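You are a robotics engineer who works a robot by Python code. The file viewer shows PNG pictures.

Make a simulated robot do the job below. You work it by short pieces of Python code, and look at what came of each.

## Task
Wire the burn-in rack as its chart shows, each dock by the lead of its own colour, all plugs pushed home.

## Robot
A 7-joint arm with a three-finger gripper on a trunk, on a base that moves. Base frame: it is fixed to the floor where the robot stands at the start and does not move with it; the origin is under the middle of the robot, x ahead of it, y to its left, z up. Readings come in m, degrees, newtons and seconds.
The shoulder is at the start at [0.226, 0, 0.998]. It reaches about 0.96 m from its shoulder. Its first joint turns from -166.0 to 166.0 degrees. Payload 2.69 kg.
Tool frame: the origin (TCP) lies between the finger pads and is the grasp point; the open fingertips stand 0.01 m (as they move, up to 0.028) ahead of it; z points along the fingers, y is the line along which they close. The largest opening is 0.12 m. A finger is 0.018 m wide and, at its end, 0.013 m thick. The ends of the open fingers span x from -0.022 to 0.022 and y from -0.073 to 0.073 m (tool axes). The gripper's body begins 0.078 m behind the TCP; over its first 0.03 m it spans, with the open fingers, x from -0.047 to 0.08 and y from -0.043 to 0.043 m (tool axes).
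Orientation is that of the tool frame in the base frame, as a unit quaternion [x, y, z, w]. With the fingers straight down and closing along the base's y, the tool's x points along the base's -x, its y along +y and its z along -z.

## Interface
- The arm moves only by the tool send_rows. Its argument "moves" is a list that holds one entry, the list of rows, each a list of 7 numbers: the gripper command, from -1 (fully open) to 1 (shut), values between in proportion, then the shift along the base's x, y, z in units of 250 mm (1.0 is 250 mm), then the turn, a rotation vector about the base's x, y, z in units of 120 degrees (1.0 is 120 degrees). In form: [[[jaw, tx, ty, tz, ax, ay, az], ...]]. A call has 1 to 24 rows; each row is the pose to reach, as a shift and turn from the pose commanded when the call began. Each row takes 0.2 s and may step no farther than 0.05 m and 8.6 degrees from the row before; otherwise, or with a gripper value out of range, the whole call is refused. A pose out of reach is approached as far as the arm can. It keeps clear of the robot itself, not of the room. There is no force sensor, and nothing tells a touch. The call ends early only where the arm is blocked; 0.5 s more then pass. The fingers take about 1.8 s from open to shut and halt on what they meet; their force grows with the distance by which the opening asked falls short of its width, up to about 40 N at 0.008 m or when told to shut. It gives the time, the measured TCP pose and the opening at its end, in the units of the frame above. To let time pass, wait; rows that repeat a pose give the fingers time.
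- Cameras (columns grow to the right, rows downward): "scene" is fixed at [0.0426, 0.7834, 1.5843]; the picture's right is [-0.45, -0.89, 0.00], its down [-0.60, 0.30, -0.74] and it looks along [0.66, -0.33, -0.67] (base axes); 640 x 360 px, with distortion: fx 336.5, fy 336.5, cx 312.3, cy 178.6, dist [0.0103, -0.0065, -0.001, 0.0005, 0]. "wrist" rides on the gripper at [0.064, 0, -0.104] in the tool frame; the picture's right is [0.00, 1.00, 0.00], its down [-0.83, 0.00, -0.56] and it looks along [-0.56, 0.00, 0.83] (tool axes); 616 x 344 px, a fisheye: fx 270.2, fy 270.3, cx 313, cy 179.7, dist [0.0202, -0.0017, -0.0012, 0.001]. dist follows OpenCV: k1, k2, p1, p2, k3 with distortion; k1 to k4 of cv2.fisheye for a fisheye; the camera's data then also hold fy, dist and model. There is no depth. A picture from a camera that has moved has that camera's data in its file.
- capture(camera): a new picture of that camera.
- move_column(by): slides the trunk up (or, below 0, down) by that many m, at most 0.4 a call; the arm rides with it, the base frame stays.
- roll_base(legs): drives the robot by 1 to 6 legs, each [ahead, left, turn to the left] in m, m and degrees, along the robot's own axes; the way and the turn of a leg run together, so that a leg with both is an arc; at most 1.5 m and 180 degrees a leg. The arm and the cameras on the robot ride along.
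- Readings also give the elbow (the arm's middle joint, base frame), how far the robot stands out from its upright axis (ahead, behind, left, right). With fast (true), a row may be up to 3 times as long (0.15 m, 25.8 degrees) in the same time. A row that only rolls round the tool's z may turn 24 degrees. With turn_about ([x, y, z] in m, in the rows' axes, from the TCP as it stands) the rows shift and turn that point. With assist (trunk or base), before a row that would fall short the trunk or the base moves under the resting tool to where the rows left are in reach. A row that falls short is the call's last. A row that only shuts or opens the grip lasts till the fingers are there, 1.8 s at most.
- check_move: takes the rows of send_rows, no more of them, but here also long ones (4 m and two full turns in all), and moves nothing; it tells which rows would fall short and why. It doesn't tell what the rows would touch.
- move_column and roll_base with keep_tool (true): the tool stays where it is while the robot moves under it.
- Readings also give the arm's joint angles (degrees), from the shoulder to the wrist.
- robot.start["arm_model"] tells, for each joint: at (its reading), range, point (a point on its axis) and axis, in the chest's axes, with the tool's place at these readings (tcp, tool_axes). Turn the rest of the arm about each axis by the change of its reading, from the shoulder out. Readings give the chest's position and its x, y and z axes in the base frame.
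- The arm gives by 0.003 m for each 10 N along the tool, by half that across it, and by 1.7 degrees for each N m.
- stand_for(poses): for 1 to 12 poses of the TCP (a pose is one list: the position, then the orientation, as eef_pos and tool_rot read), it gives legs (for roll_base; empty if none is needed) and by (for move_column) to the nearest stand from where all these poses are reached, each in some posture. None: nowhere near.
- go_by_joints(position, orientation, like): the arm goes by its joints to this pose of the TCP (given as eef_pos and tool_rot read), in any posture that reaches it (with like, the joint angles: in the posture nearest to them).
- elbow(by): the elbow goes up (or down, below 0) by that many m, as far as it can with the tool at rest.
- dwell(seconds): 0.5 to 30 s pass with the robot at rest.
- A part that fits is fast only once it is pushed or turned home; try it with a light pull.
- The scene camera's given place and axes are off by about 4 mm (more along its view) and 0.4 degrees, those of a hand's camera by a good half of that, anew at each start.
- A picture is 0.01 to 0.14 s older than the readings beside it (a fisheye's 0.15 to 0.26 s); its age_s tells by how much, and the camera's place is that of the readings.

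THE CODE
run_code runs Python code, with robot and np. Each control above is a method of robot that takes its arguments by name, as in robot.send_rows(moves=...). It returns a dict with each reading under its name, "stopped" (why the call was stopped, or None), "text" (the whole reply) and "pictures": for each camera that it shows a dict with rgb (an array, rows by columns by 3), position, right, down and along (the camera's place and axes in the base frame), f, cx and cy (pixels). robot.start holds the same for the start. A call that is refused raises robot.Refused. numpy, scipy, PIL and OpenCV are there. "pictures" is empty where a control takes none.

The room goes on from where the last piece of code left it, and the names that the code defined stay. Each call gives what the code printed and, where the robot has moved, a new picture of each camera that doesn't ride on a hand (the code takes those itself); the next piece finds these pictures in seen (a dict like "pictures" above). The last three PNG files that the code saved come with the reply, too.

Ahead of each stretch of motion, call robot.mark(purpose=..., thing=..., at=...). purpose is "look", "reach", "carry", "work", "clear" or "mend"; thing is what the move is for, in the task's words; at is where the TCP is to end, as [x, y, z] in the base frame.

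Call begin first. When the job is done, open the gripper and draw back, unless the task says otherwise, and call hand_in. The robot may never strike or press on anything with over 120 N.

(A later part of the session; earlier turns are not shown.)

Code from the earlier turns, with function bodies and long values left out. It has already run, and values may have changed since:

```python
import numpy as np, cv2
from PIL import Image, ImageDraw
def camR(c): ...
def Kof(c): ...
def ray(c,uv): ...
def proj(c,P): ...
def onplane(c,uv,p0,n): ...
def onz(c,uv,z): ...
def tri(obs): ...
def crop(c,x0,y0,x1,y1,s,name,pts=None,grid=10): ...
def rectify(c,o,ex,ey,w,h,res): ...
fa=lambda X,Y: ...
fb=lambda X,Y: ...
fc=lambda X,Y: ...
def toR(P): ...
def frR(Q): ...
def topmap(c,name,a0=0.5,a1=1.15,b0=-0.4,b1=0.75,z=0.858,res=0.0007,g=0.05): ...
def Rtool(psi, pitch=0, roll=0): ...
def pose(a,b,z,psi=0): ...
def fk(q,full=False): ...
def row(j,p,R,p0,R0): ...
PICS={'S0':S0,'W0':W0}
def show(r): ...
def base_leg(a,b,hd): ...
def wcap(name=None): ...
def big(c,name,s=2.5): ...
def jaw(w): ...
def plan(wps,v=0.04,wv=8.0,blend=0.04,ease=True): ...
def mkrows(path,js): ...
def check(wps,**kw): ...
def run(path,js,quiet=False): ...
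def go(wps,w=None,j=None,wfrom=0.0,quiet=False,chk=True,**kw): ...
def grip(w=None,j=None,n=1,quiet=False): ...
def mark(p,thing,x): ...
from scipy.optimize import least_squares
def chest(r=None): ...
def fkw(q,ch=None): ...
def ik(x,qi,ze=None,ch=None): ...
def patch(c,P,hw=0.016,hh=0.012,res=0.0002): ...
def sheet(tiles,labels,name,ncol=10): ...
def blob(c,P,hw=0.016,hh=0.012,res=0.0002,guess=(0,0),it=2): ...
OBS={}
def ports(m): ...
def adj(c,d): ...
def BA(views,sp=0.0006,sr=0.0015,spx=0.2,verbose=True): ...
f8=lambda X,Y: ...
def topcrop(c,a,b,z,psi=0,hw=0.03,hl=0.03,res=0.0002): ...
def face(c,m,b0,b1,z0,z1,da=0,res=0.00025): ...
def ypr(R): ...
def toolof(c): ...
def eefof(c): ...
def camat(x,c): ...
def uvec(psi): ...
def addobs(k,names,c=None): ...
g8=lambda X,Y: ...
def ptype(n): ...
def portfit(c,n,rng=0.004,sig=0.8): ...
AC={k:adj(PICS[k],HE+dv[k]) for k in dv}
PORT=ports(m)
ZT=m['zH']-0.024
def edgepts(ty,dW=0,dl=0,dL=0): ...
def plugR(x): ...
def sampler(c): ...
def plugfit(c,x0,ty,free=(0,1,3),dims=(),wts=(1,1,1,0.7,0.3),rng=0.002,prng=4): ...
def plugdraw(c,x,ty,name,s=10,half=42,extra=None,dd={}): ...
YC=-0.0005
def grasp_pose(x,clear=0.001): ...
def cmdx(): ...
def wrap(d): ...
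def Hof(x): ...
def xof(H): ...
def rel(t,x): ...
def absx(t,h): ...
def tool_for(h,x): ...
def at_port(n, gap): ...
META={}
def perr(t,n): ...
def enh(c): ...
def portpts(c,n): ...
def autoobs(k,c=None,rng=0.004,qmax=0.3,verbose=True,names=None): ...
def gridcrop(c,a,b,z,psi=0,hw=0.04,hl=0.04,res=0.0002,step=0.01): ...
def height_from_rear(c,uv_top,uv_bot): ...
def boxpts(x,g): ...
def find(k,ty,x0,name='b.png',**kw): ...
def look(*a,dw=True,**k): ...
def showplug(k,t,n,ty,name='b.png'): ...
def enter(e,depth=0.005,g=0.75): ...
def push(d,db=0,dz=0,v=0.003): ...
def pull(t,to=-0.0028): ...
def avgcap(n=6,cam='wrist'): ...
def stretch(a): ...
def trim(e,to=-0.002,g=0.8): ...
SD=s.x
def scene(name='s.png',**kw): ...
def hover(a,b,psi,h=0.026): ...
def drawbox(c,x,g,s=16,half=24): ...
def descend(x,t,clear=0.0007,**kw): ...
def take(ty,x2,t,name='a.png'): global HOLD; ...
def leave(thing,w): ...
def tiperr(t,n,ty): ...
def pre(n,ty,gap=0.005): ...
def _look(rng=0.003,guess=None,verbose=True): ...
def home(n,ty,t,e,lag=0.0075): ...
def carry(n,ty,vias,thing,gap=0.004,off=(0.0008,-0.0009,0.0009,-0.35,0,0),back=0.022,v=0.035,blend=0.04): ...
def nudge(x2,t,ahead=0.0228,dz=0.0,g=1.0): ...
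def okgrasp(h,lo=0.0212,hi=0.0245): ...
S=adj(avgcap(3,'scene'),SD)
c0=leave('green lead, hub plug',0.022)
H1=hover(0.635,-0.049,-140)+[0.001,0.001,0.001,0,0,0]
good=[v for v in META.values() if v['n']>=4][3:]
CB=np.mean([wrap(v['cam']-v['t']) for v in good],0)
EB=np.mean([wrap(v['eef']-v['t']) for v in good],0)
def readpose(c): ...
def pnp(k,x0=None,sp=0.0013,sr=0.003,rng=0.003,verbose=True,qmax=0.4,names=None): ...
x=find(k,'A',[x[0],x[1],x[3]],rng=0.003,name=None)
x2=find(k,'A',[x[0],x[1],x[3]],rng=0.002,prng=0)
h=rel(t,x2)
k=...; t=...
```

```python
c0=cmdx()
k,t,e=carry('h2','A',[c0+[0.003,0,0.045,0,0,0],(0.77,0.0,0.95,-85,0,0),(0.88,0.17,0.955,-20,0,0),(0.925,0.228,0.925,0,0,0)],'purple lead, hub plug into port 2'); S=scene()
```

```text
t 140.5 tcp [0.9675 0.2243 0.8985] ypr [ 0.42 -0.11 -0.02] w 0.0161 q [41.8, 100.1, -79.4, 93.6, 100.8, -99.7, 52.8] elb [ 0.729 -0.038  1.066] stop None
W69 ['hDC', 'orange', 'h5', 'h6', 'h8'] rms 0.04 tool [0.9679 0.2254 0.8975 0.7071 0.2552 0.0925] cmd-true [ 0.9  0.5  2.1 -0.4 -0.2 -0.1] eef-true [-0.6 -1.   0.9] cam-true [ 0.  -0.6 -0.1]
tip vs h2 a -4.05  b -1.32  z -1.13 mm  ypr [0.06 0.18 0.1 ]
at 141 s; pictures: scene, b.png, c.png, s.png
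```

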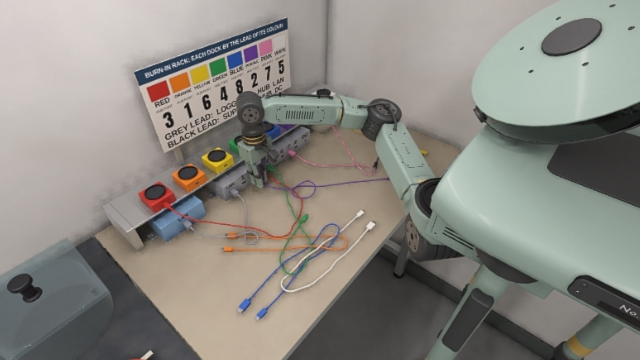

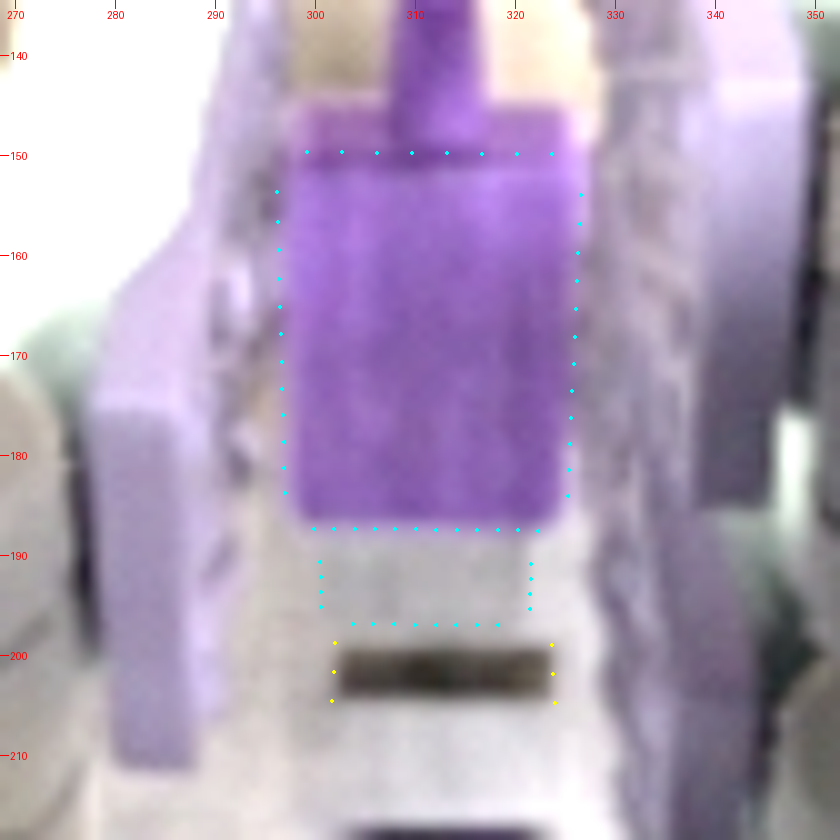

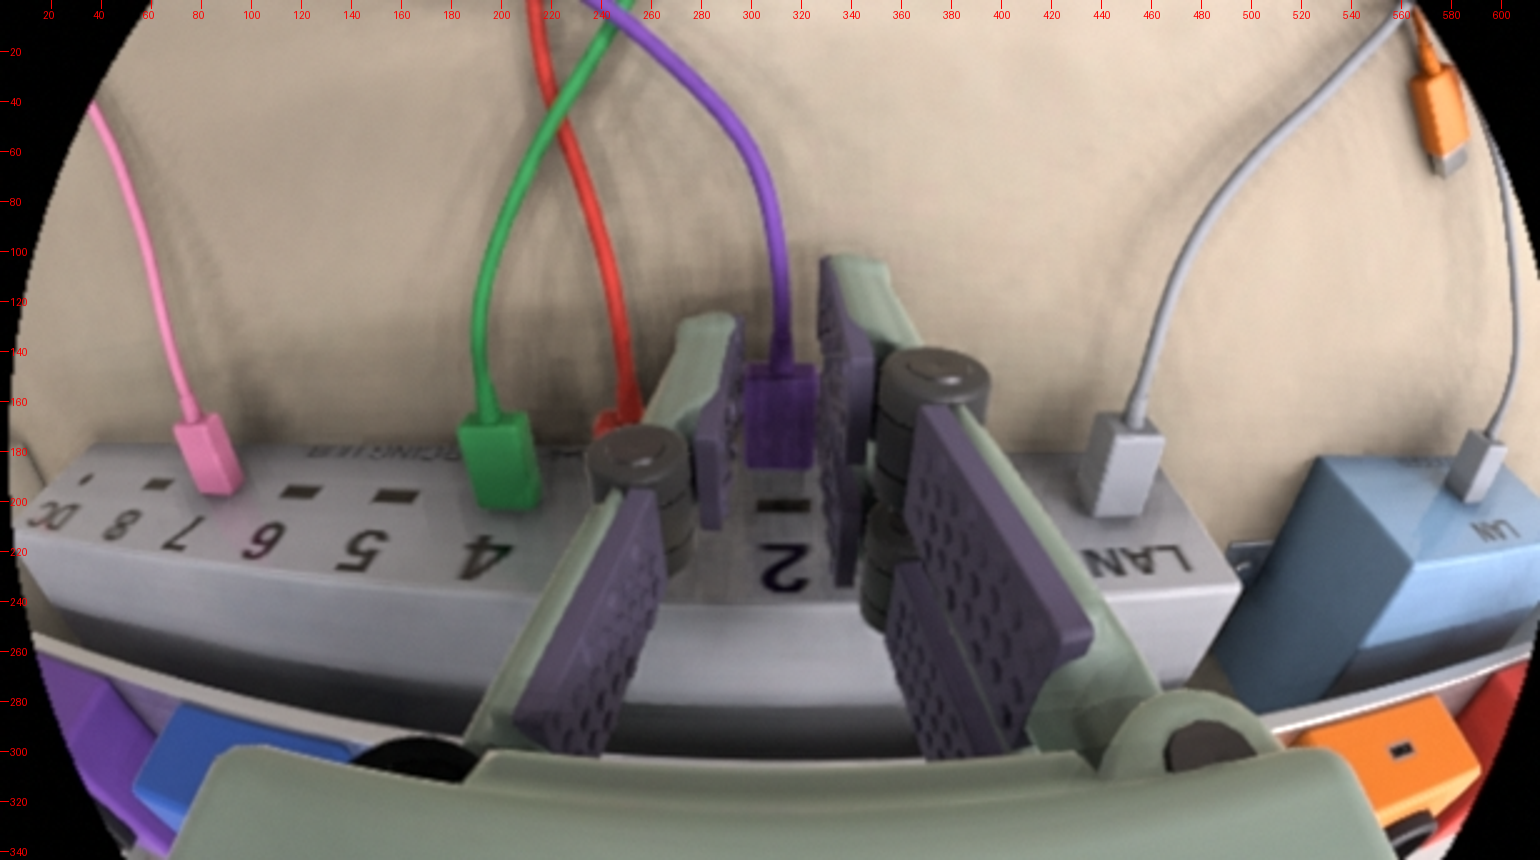

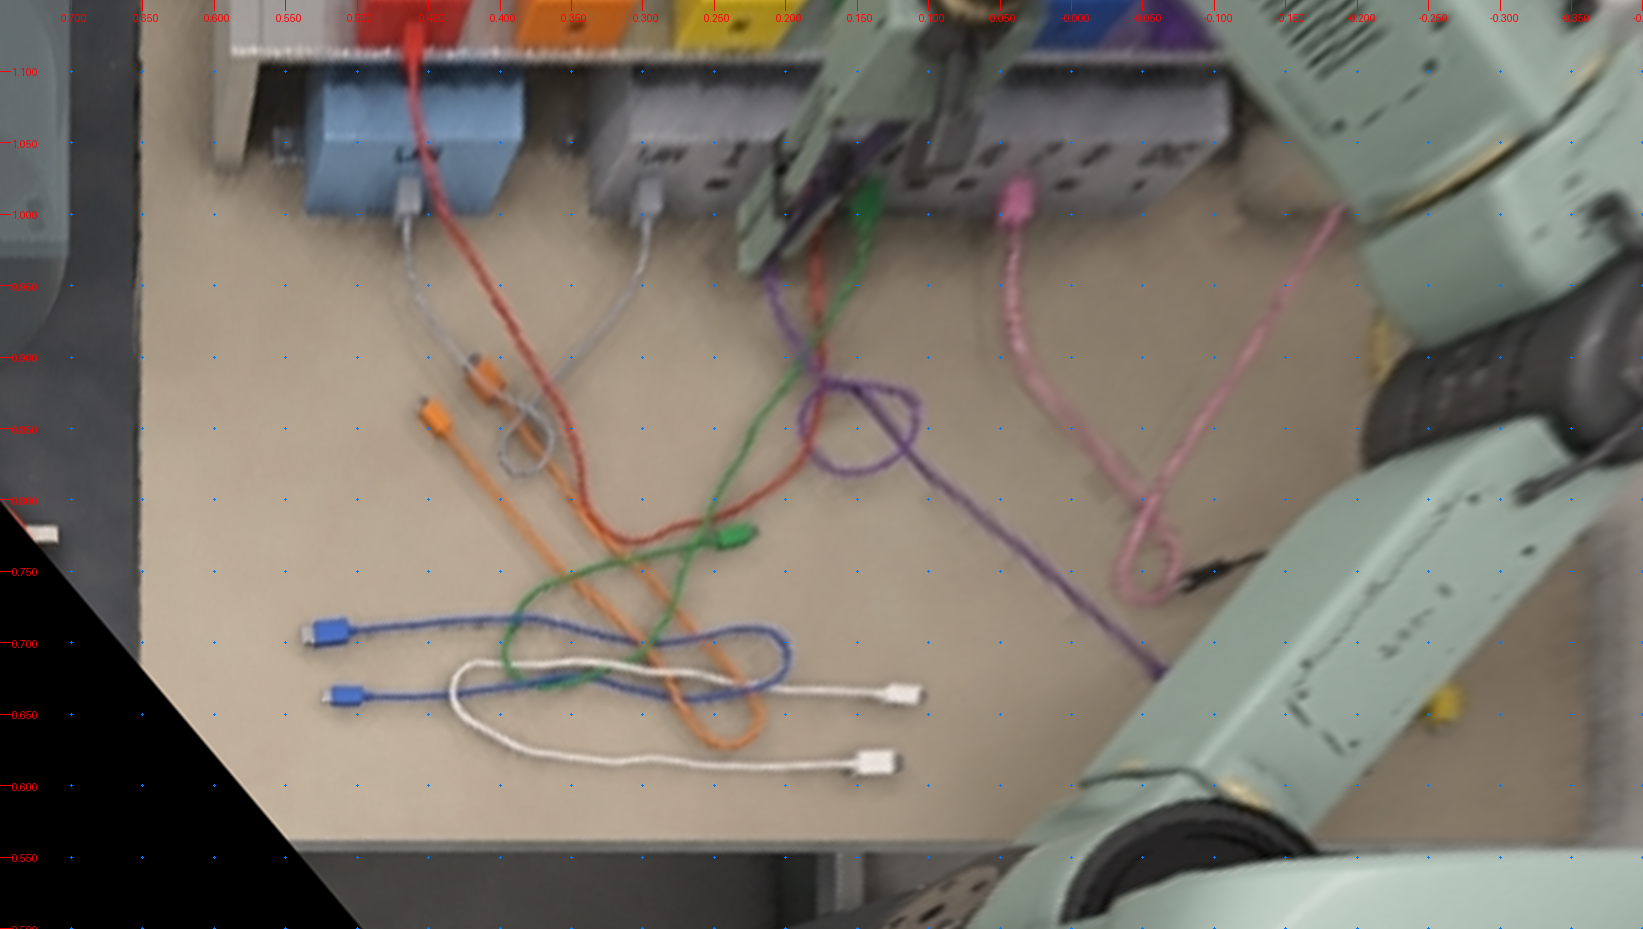

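```python
trim(e,to=-0.0017,g=0.7); k,t=look(); e=tiperr(t,'h2','A')
if abs(e[1])<0.0013 and abs(e[2])<0.0013:
    enter(e,depth=0.0035,g=0.8); k,t=look(); e=tiperr(t,'h2','A'); showplug(k,t,'h2','A')
    if e[0]>0.0008: k,t,e,ok=home('h2','A',t,e)
```

```text
t 141.5 tcp [0.9711 0.2264 0.9007] ypr [ 0.42 -0.11 -0.02] w 0.0165 q [41.1, 100.2, -79.5, 92.6, 100.8, -99.9, 52.4] elb [ 0.729 -0.035  1.067] stop None
W70 ['hDC', 'orange', 'h5', 'h6', 'h8'] rms 0.05 tool [0.9713 0.2275 0.8986 0.7575 0.1772 0.0989] cmd-true [-0.1 -0.7  1.9 -0.5 -0.1 -0.1] eef-true [-0.1 -1.1  2. ] cam-true [ 0.6 -0.8  0.5]
tip vs h2 a -0.73  b 0.78  z -0.11 mm  ypr [0.12 0.11 0.1 ]
t 143.1 tcp [0.9738 0.2255 0.9001] ypr [ 0.42  0.36 -0.04] w 0.0165 q [40.9, 101.0, -80.3, 91.7, 101.6, -99.5, 51.7] elb [ 0.731 -0.036  1.071] stop None
W71 ['hDC', 'orange', 'h5', 'h6', 'h8'] rms 0.05 tool [ 0.9735  0.227   0.8988  0.8254 -0.1811  0.0758] cmd-true [ 1.9 -0.8  1.7 -0.5  0.3 -0.1] eef-true [ 0.2 -1.5  1.3] cam-true [ 0.6 -1.8  0.2]
tip vs h2 a 1.39  b 0.33  z -0.10 mm  ypr [ 0.18 -0.25  0.07]
t 144.4 tcp [0.975 0.226 0.9  ] ypr [ 0.31  0.5  -0.13] w 0.0165 q [40.2, 100.9, -80.4, 90.6, 101.5, -99.7, 51.4] elb [ 0.733 -0.026  1.072] stop None
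advanced 1.2 mm
W72 ['hDC', 'orange', 'h5', 'blue', 'h6', 'h8'] rms 0.02 tool [ 0.9773  0.2274  0.899   0.6953 -0.3103 -0.0319] cmd-true [ 2.7 -1.2  1.6 -0.4  0.4  0. ] eef-true [-2.1 -1.3  1. ] cam-true [-0.6 -0.6  0.4]
tip vs h2 a 5.04  b 0.59  z -0.01 mm  ypr [ 0.05 -0.38 -0.04]
t 145.7 tcp [0.9806 0.2263 0.9009] ypr [ 0.67  1.19 -0.1 ] w 0.0165 q [39.5, 100.8, -80.6, 89.1, 101.7, -100.4, 50.3] elb [ 0.737 -0.024  1.07 ] stop None
W73 ['hDC', 'orange', 'h5', 'blue', 'h6', 'h8'] rms 0.04 tool [ 0.9798  0.2269  0.8995  1.0073 -1.1657 -0.0255] cmd-true [ 7.4 -0.7  1.1 -0.7  1.2  0. ] eef-true [ 0.7 -0.7  1.4] cam-true [ 0.5 -0.9 -0.6]
tip vs h2 a 7.28  b 0.33  z 0.06 mm  ypr [ 0.36 -1.24 -0.04]
t 146.9 tcp [0.9785 0.2255 0.9004] ypr [0.53 0.   0.  ] w 0.016 q [40.5, 100.7, -80.1, 90.9, 101.0, -99.6, 51.2] elb [ 0.732 -0.031  1.069] stop None
W74 ['hDC', 'orange', 'h5', 'blue', 'h6', 'h8'] rms 0.06 tool [0.9792 0.227  0.8988 0.8778 0.2508 0.1417] cmd-true [-1.8 -0.8  1.7 -0.6 -0.2 -0.1] eef-true [-0.7 -1.5  1.6] cam-true [-0.  -0.7 -0.3]
tip vs h2 a 7.17  b 0.40  z 0.13 mm  ypr [0.24 0.18 0.14]
HOME and fast
at 147 s; pictures: scene, b.png
```

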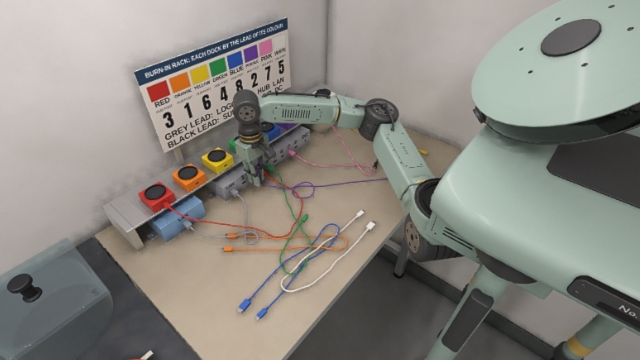

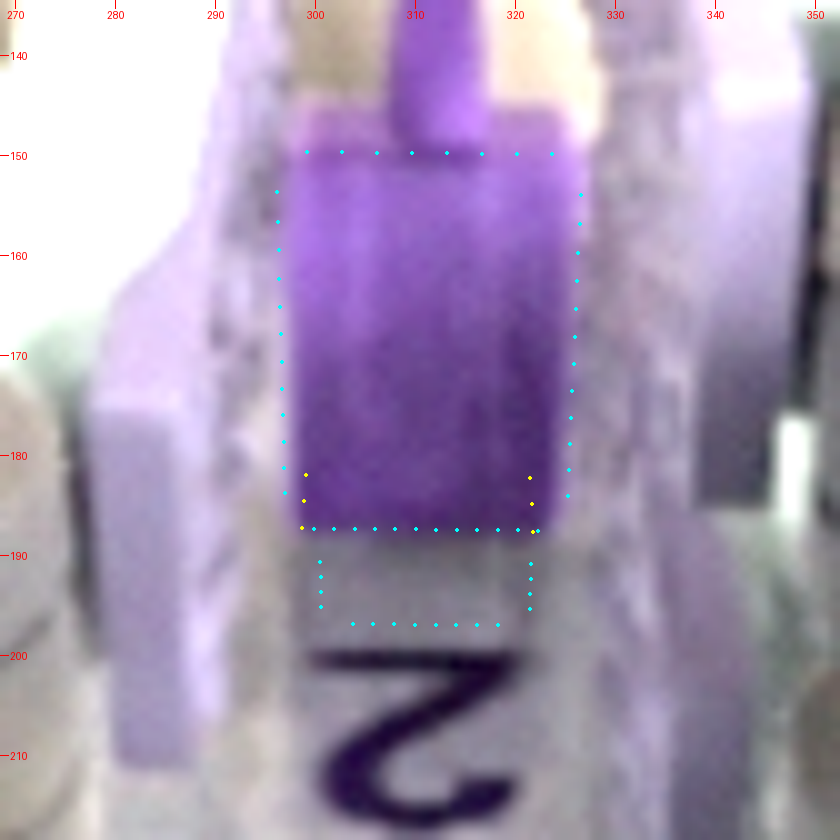

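```python
c0=leave('purple lead, hub plug',0.022)
e1,e2=uvec(-76); H1=hover(0.778,0.226,-76,0.028)+np.r_[0.008*e1,0,0,0]
mark('reach','green lead, dock plug',hover(0.778,0.226,-76,0.001))
go([c0+[-0.004,0,0.045,0,0,0],(0.87,0.235,0.95,-30,0,0),H1+[0.004,0,0.03,0,0,0],H1],w=0.022,blend=0.03)
k,t=look(); big(PICS[k],'a.png'); x=find(k,'C',[0.778,0.226,-76],rng=0.005,prng=6)
def fingers(x,w,lat=0.0):
    G=grasp_pose(x); e1,e2=uvec(x[3]); out=[]
    for (x0,x1,s) in [(-0.0113,0.0067,-1),(0.0017,0.0206,1),(-0.0243,-0.0063,1)]:
        out.append([G[:2]+xx*e1[:2]+(lat+YC+s*yy)*e2[:2] for xx,yy in[(x0,w/2),(x1,w/2),(x1,w/2+0.012),(x0,w/2+0.012),(x0,w/2)]])
    return out
def localmap(c,a,b,name,polys=(),half=0.08,res=0.0002,z=None):
    im=topmap(c,None,a-half,a+half,b-half,b+half,z or ZT+0.004,res,0.01); d=ImageDraw.Draw(im)
    for P in polys: d.line([((b+half-p[1])/res,(a+half-p[0])/res) for p in P],fill=(255,255,0))
    im.save(name)
localmap(AC[k],0.78,0.23,'c.png',fingers(x,0.02))
```

```text
t 150.7 tcp [0.7758 0.2414 0.9046] ypr [-75.95  -0.1    0.31] w 0.0221 q [58.5, 110.1, -73.4, 130.0, 115.6, -89.1, 149.7] elb [ 0.647 -0.096  1.131] stop None
W75 ['h1', 'green'] rms 0.01 tool [  0.7753   0.2407   0.9039 -75.5863   0.2471   0.242 ] cmd-true [-0.5 -0.   2.4 -0.4 -0.2 -0.2] eef-true [0.4 0.9 0.9] cam-true [ 0.8  0.9 -0.2]
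plug [  0.7776   0.2261   0.8555 -78.5916   0.       0.    ] in hand mm [ 14.49  -1.62 -48.41] [-3.01 -0.23 -0.25]
at 151 s; pictures: scene, a.png, b.png, c.png
```

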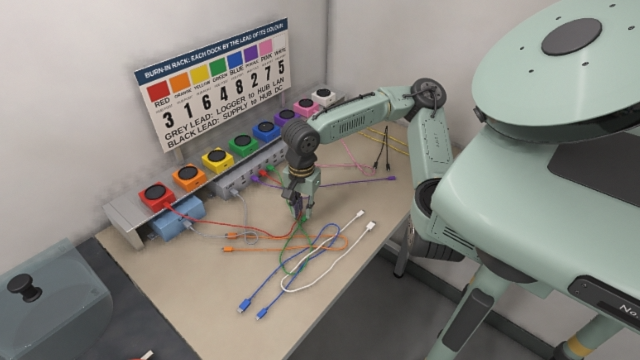

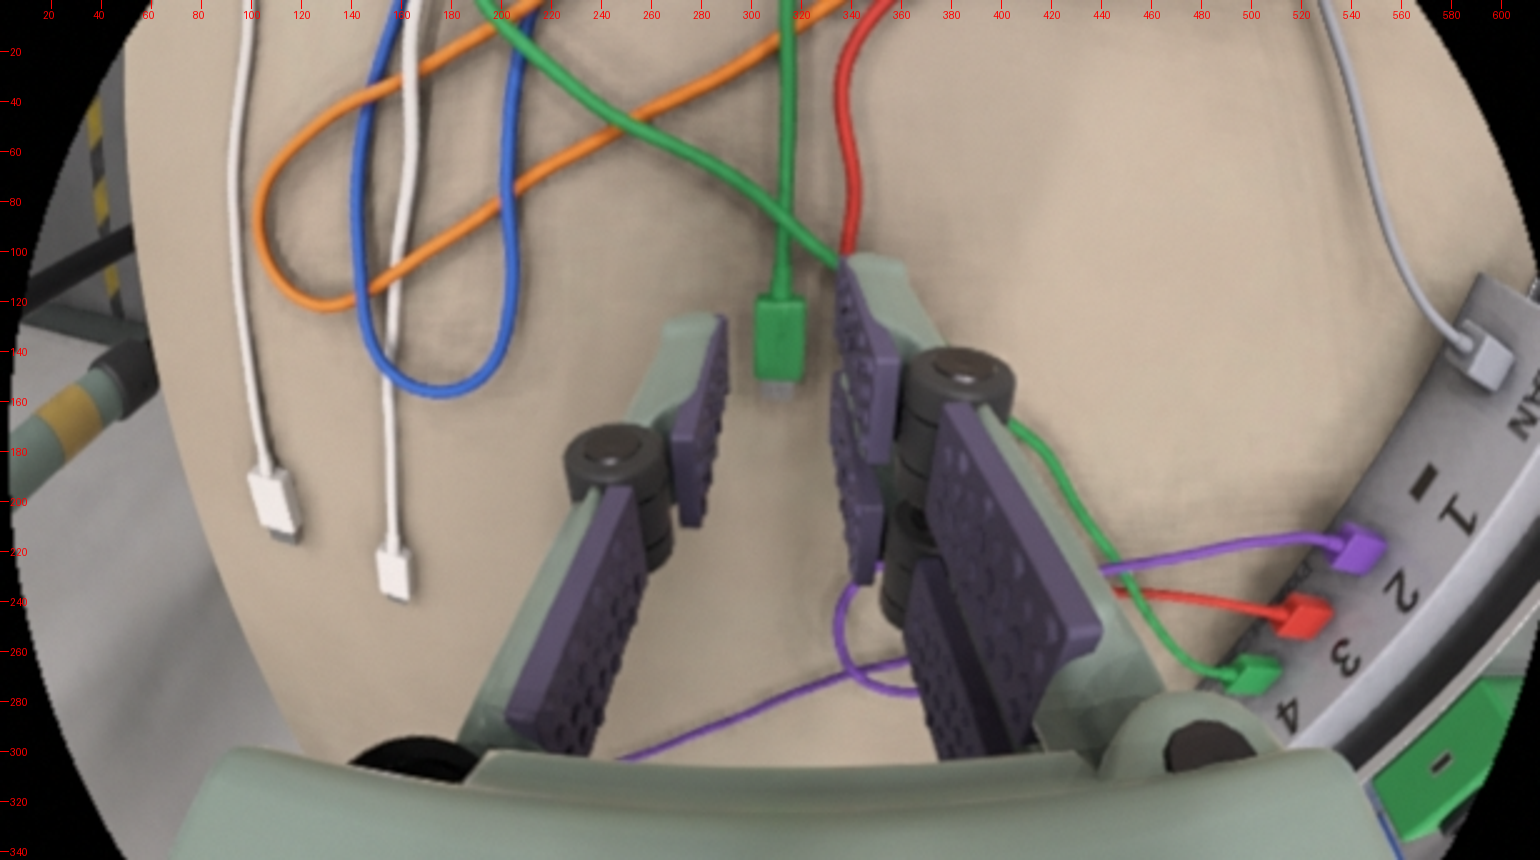

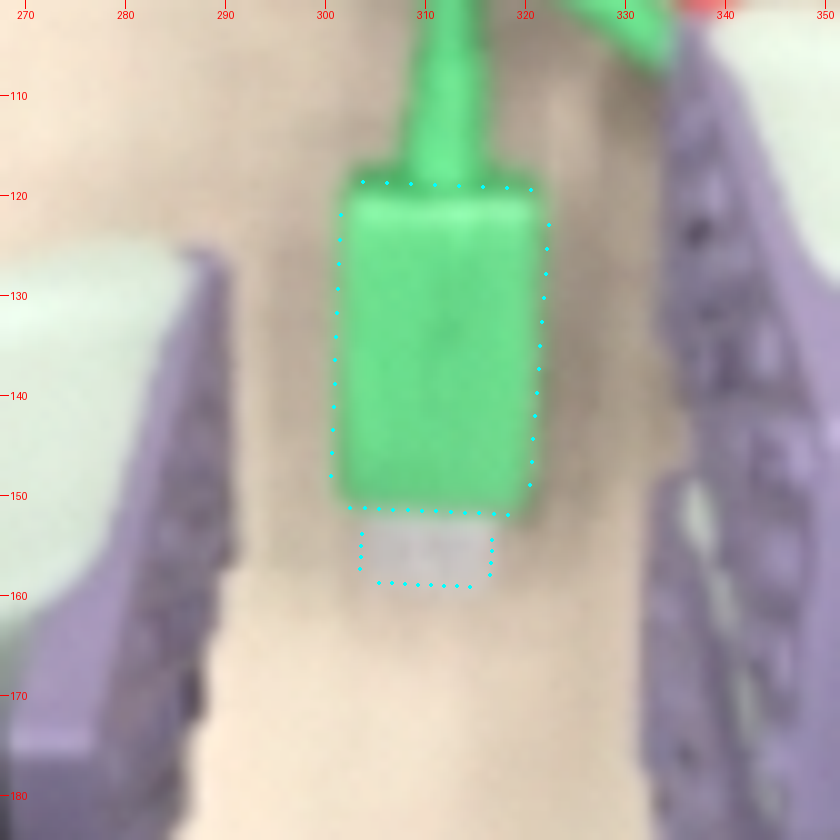

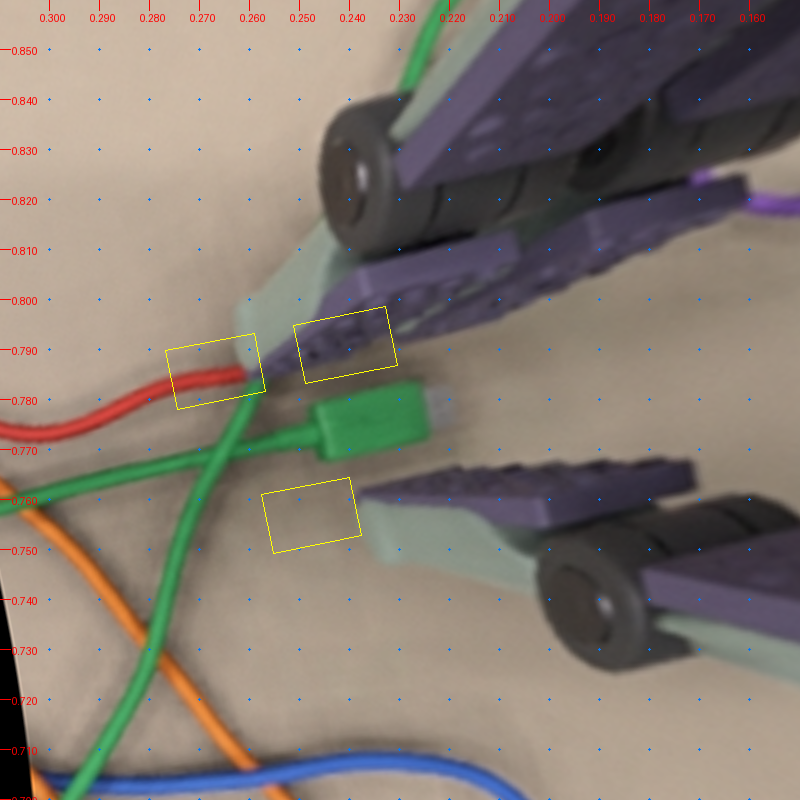

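```python
XF=-0.0226
G=grasp_pose(x,0.001); d=wrap(G-t); d[4:]=0; c0=cmdx(); d[2]=G[2]+0.0010-c0[2]; e1,e2=uvec(x[3]); Gc=c0+d
P=lambda f,l,u:Gc+np.r_[f*e1+l*e2+[0,0,u],0,0,0]
go([P(0.060,-0.007,0.014),P(0.060,-0.007,0.0003),P(0.050,0,0.0003),P(0.006,0,0),P(-0.0005,0,0)],v=0.014,blend=0.004)
k,t=look(); x2=find(k,'C',[x[0],x[1],x[3]],rng=0.003,prng=4); big(PICS[k],'a.png')
```

```text
t 153.9 tcp [0.7741 0.2485 0.8816] ypr [-78.92  -0.05   0.15] w 0.0221 q [57.0, 108.5, -76.3, 131.8, 112.6, -87.4, 155.1] elb [ 0.654 -0.093  1.119] stop None
W76 ['h1'] rms 0.01 tool [  0.7726   0.2479   0.8808 -78.6909   0.0704   0.2466] cmd-true [ 0.4  0.9 -0.5 -0.3 -0.1 -0.2] eef-true [1.9 0.4 0.6] cam-true [0.3 1.6 0.6]
plug [  0.7778   0.2264   0.8555 -77.9224   0.       0.    ] in hand mm [ 22.12   0.76 -25.3 ] [ 0.77 -0.07 -0.25]
at 154 s; pictures: scene, b.png, a.png
```

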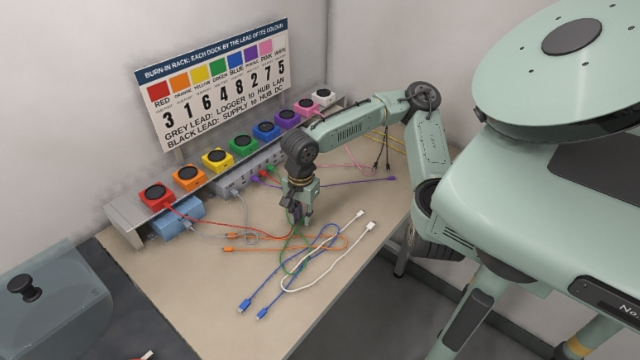

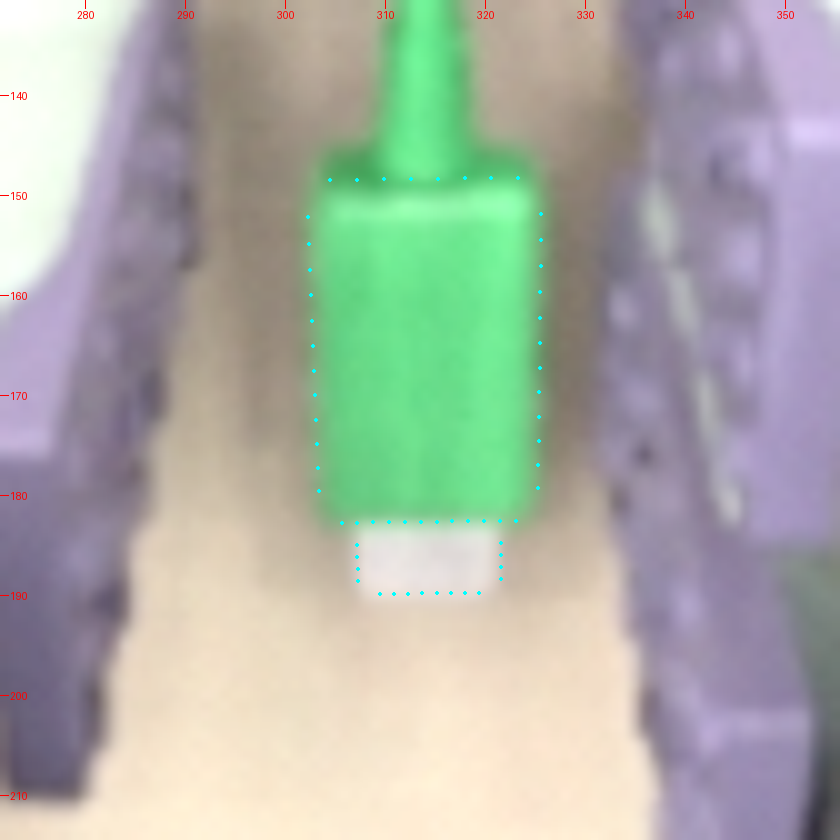

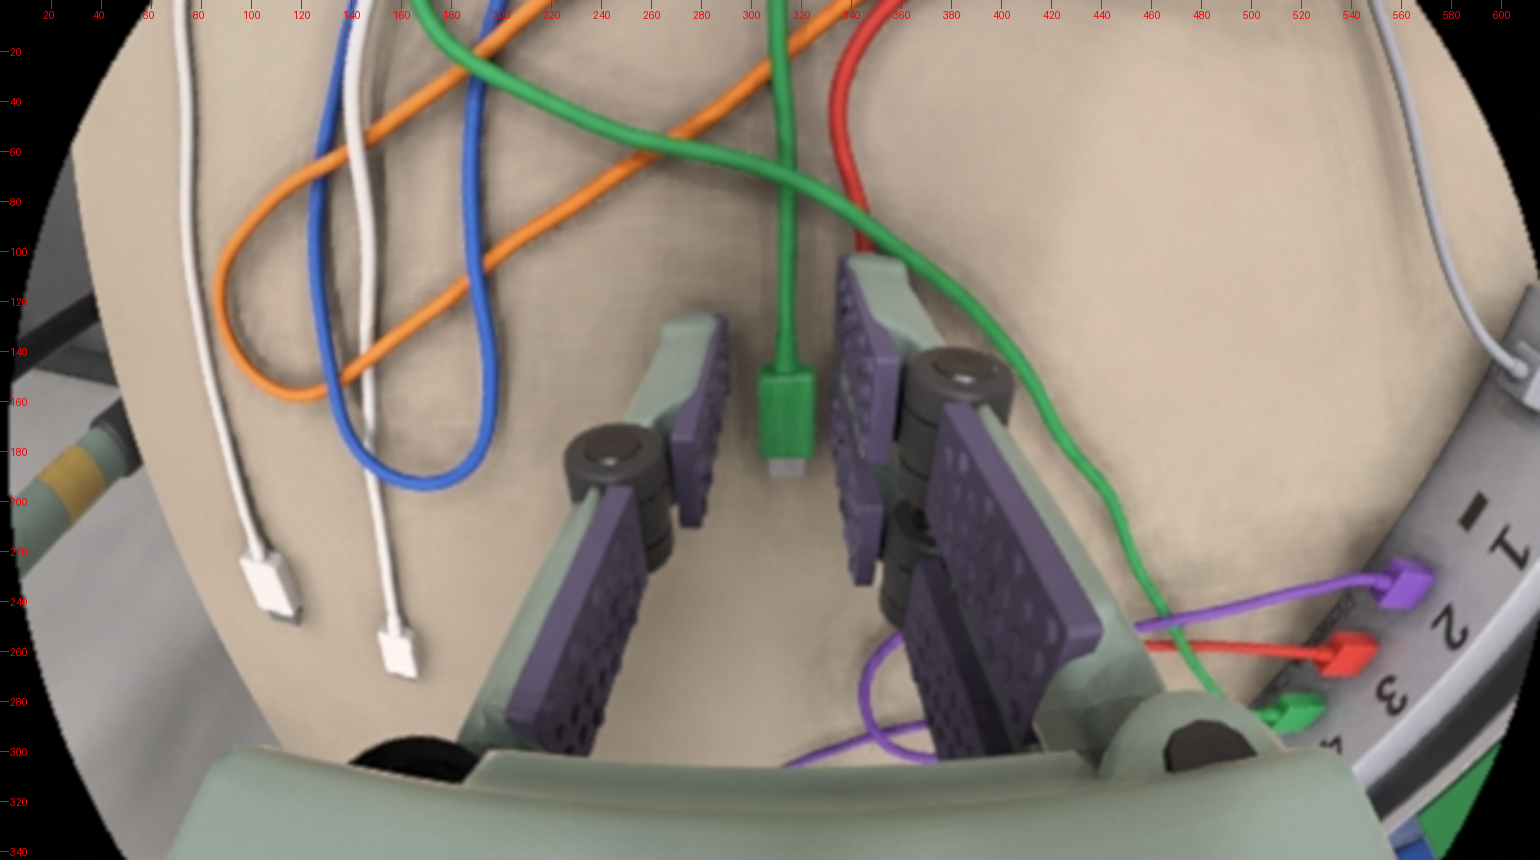

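```python
k,t=take('C',x2,t); big(PICS[k],'c.png')
```

```text
t 155.3 tcp [0.7746 0.2484 0.8816] ypr [-78.92   0.05   0.1 ] w 0.0128 q [57.0, 108.4, -76.3, 131.8, 112.5, -87.4, 154.9] elb [ 0.655 -0.094  1.119] stop None
W77 ['h1'] rms 0.01 tool [  0.7726   0.2479   0.8809 -78.689    0.0741   0.2565] cmd-true [ 0.5  0.9 -0.6 -0.3 -0.1 -0.3] eef-true [2.  0.5 0.7] cam-true [0.3 1.7 0.6]
plug [  0.7762   0.2259   0.8555 -78.1919   0.       0.    ] in hand mm [ 22.24  -0.86 -25.41] [ 0.5  -0.08 -0.26]
size-based dz mm -1.52
at 155 s; pictures: scene, a.png, c.png
```

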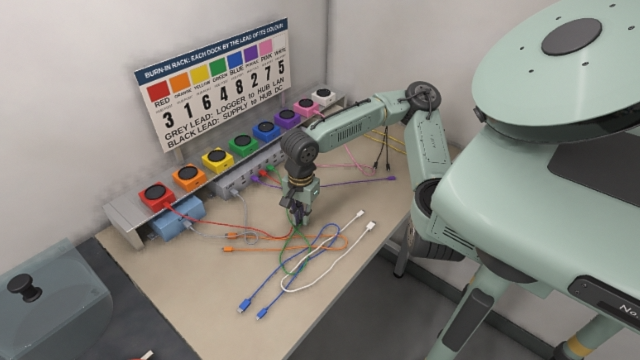

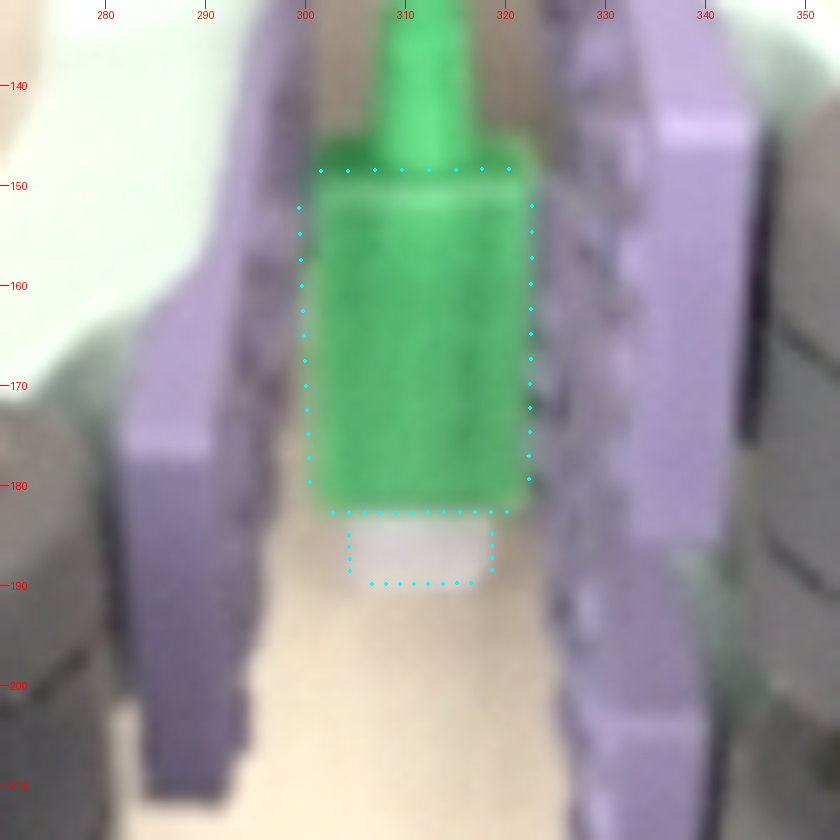

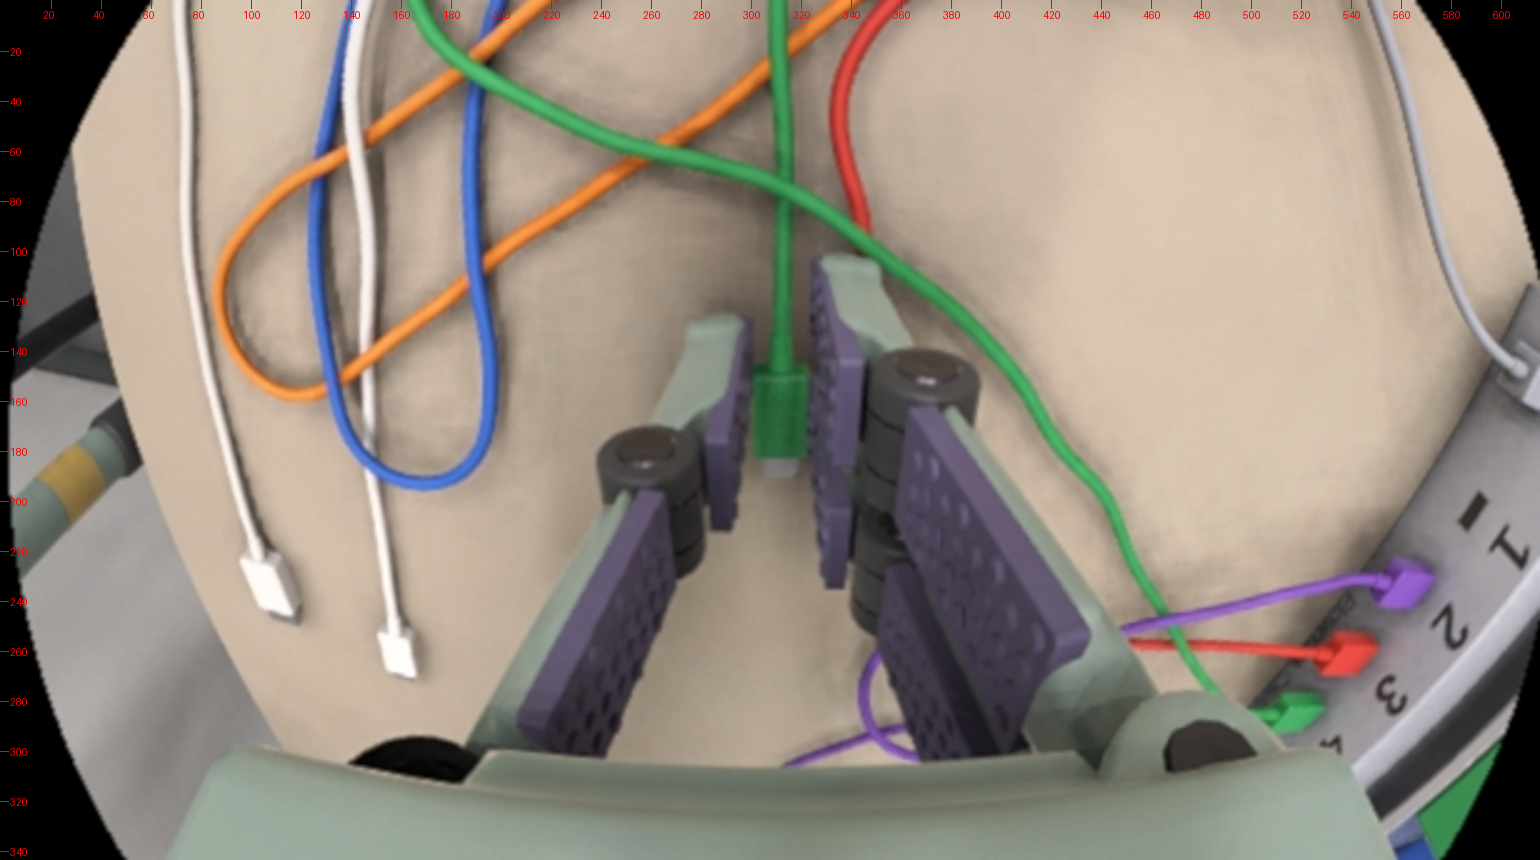

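```python
c0=cmdx()
k,t,e=carry('green','C',[c0+[0.002,-0.012,0.015,0,0,0],(0.79,0.165,0.925,-72,0,0),(0.87,0.155,0.975,-30,0,0)],'green lead, dock plug into the green dock',back=0.03); S=scene()
```

```text
t 158.8 tcp [1.0022 0.1917 0.9771] ypr [-0.97 -0.16  0.2 ] w 0.0128 q [39.7, 107.0, -77.5, 79.6, 105.1, -104.6, 44.2] elb [ 0.729 -0.02   1.11 ] stop None
W78 ['hDC', 'sDC', 'h1', 'orange', 'yellow', 'h5', 'blue', 'h6', 'purple', 'h8'] rms 0.09 tool [ 1.002   0.1942  0.9746 -0.5634  0.186   0.3131] cmd-true [-1.4 -3.2  0.8 -0.3 -0.1 -0.3] eef-true [ 0.1 -0.5  0.7] cam-true [-0.1 -0.4  0.2]
tip vs green a -1.71  b 2.42  z 0.18 mm  ypr [-0.07  0.11  0.31]
at 159 s; pictures: scene, b.png, c.png, s.png
```

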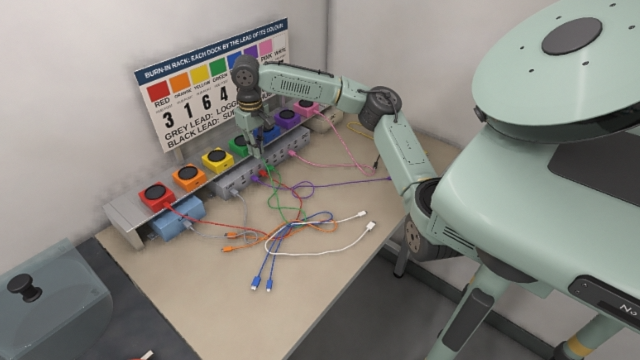

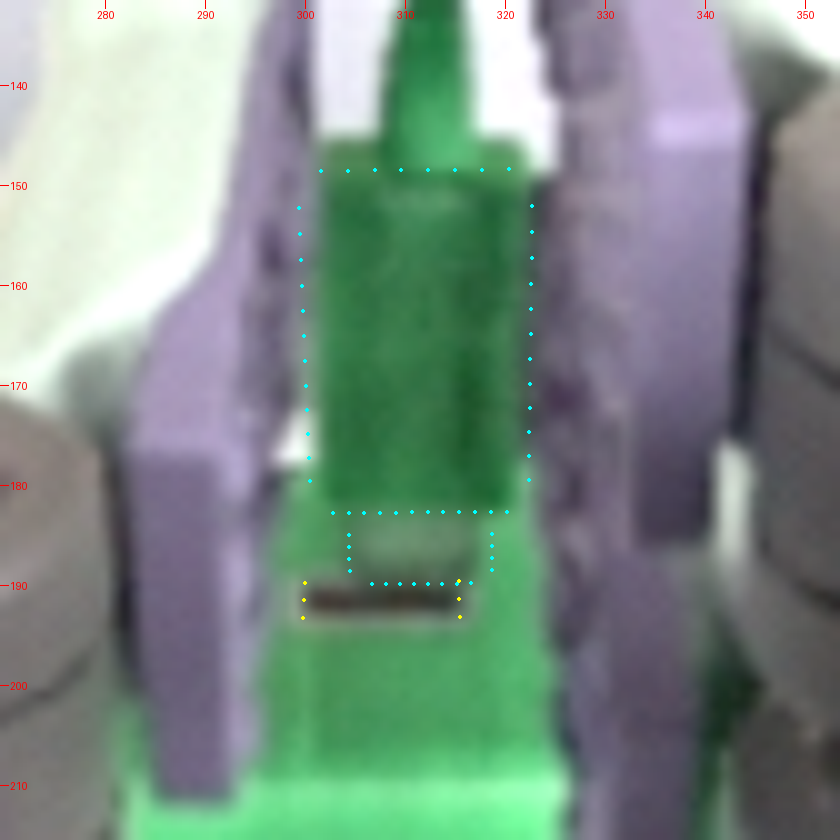

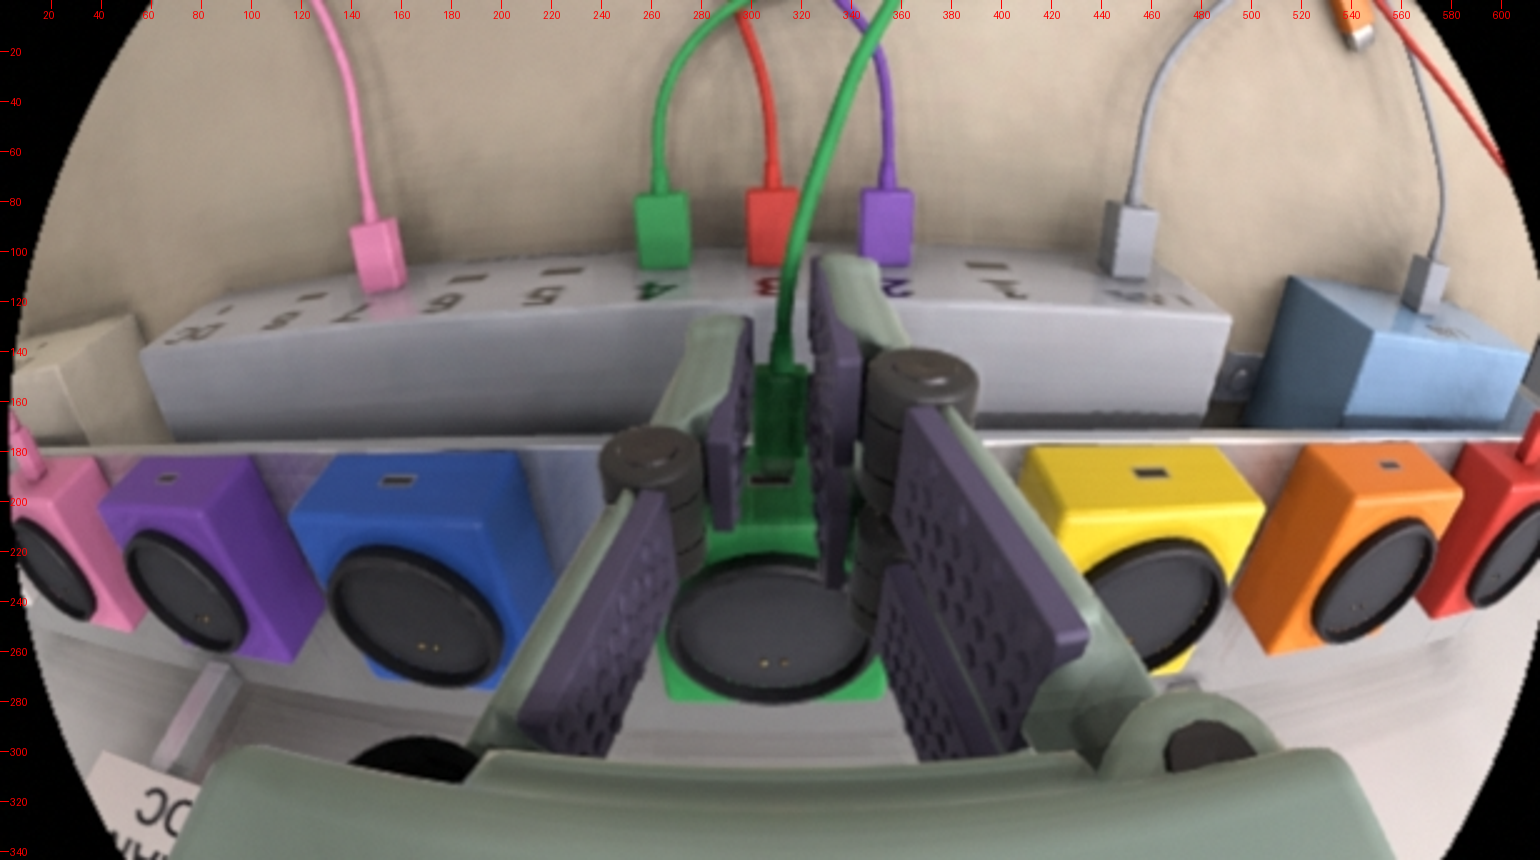

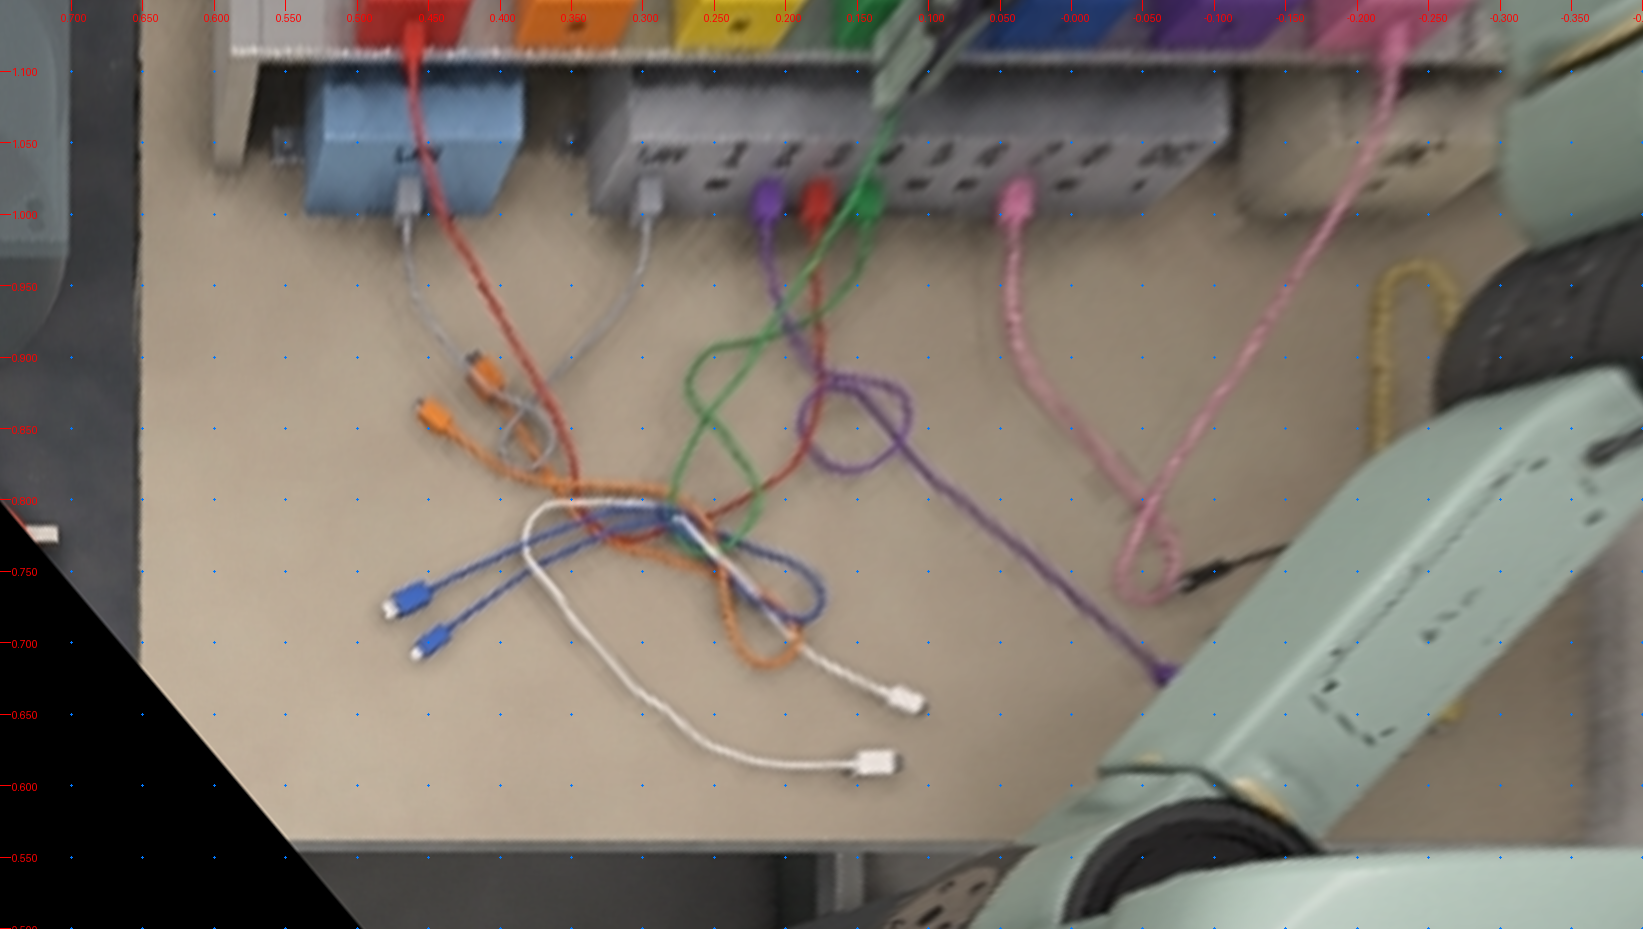

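```python
import inspect
print((wrap(cmdx()-t)*[1e3,1e3,1e3,1,1,1]).round(2))
trim(e,to=-0.0018,g=0.65)
k,t=look(); e=tiperr(t,'green','C'); showplug(k,t,'green','C'); print((wrap(cmdx()-t)*[1e3,1e3,1e3,1,1,1]).round(2))
```

```text
[-1.44 -3.22  0.77 -0.28 -0.11 -0.31]
t 159.8 tcp [1.0025 0.1914 0.9756] ypr [-0.97 -0.16  0.2 ] w 0.0128 q [40.0, 106.9, -77.4, 80.0, 105.1, -104.6, 44.2] elb [ 0.727 -0.022  1.11 ] stop None
W79 ['hDC', 'sDC', 'h1', 'orange', 'yellow', 'h5', 'blue', 'h6', 'purple', 'h8'] rms 0.09 tool [ 1.0009  0.1922  0.9746 -0.5704  0.1876  0.344 ] cmd-true [-0.5 -2.7  0.7 -0.3 -0.1 -0.3] eef-true [ 1.5 -0.5  1.1] cam-true [ 1.1 -0.8 -0.2]
tip vs green a -2.76  b 0.35  z 0.15 mm  ypr [-0.07  0.11  0.34]
[-0.48 -2.7   0.69 -0.28 -0.11 -0.34]
at 160 s; pictures: scene, b.png
```

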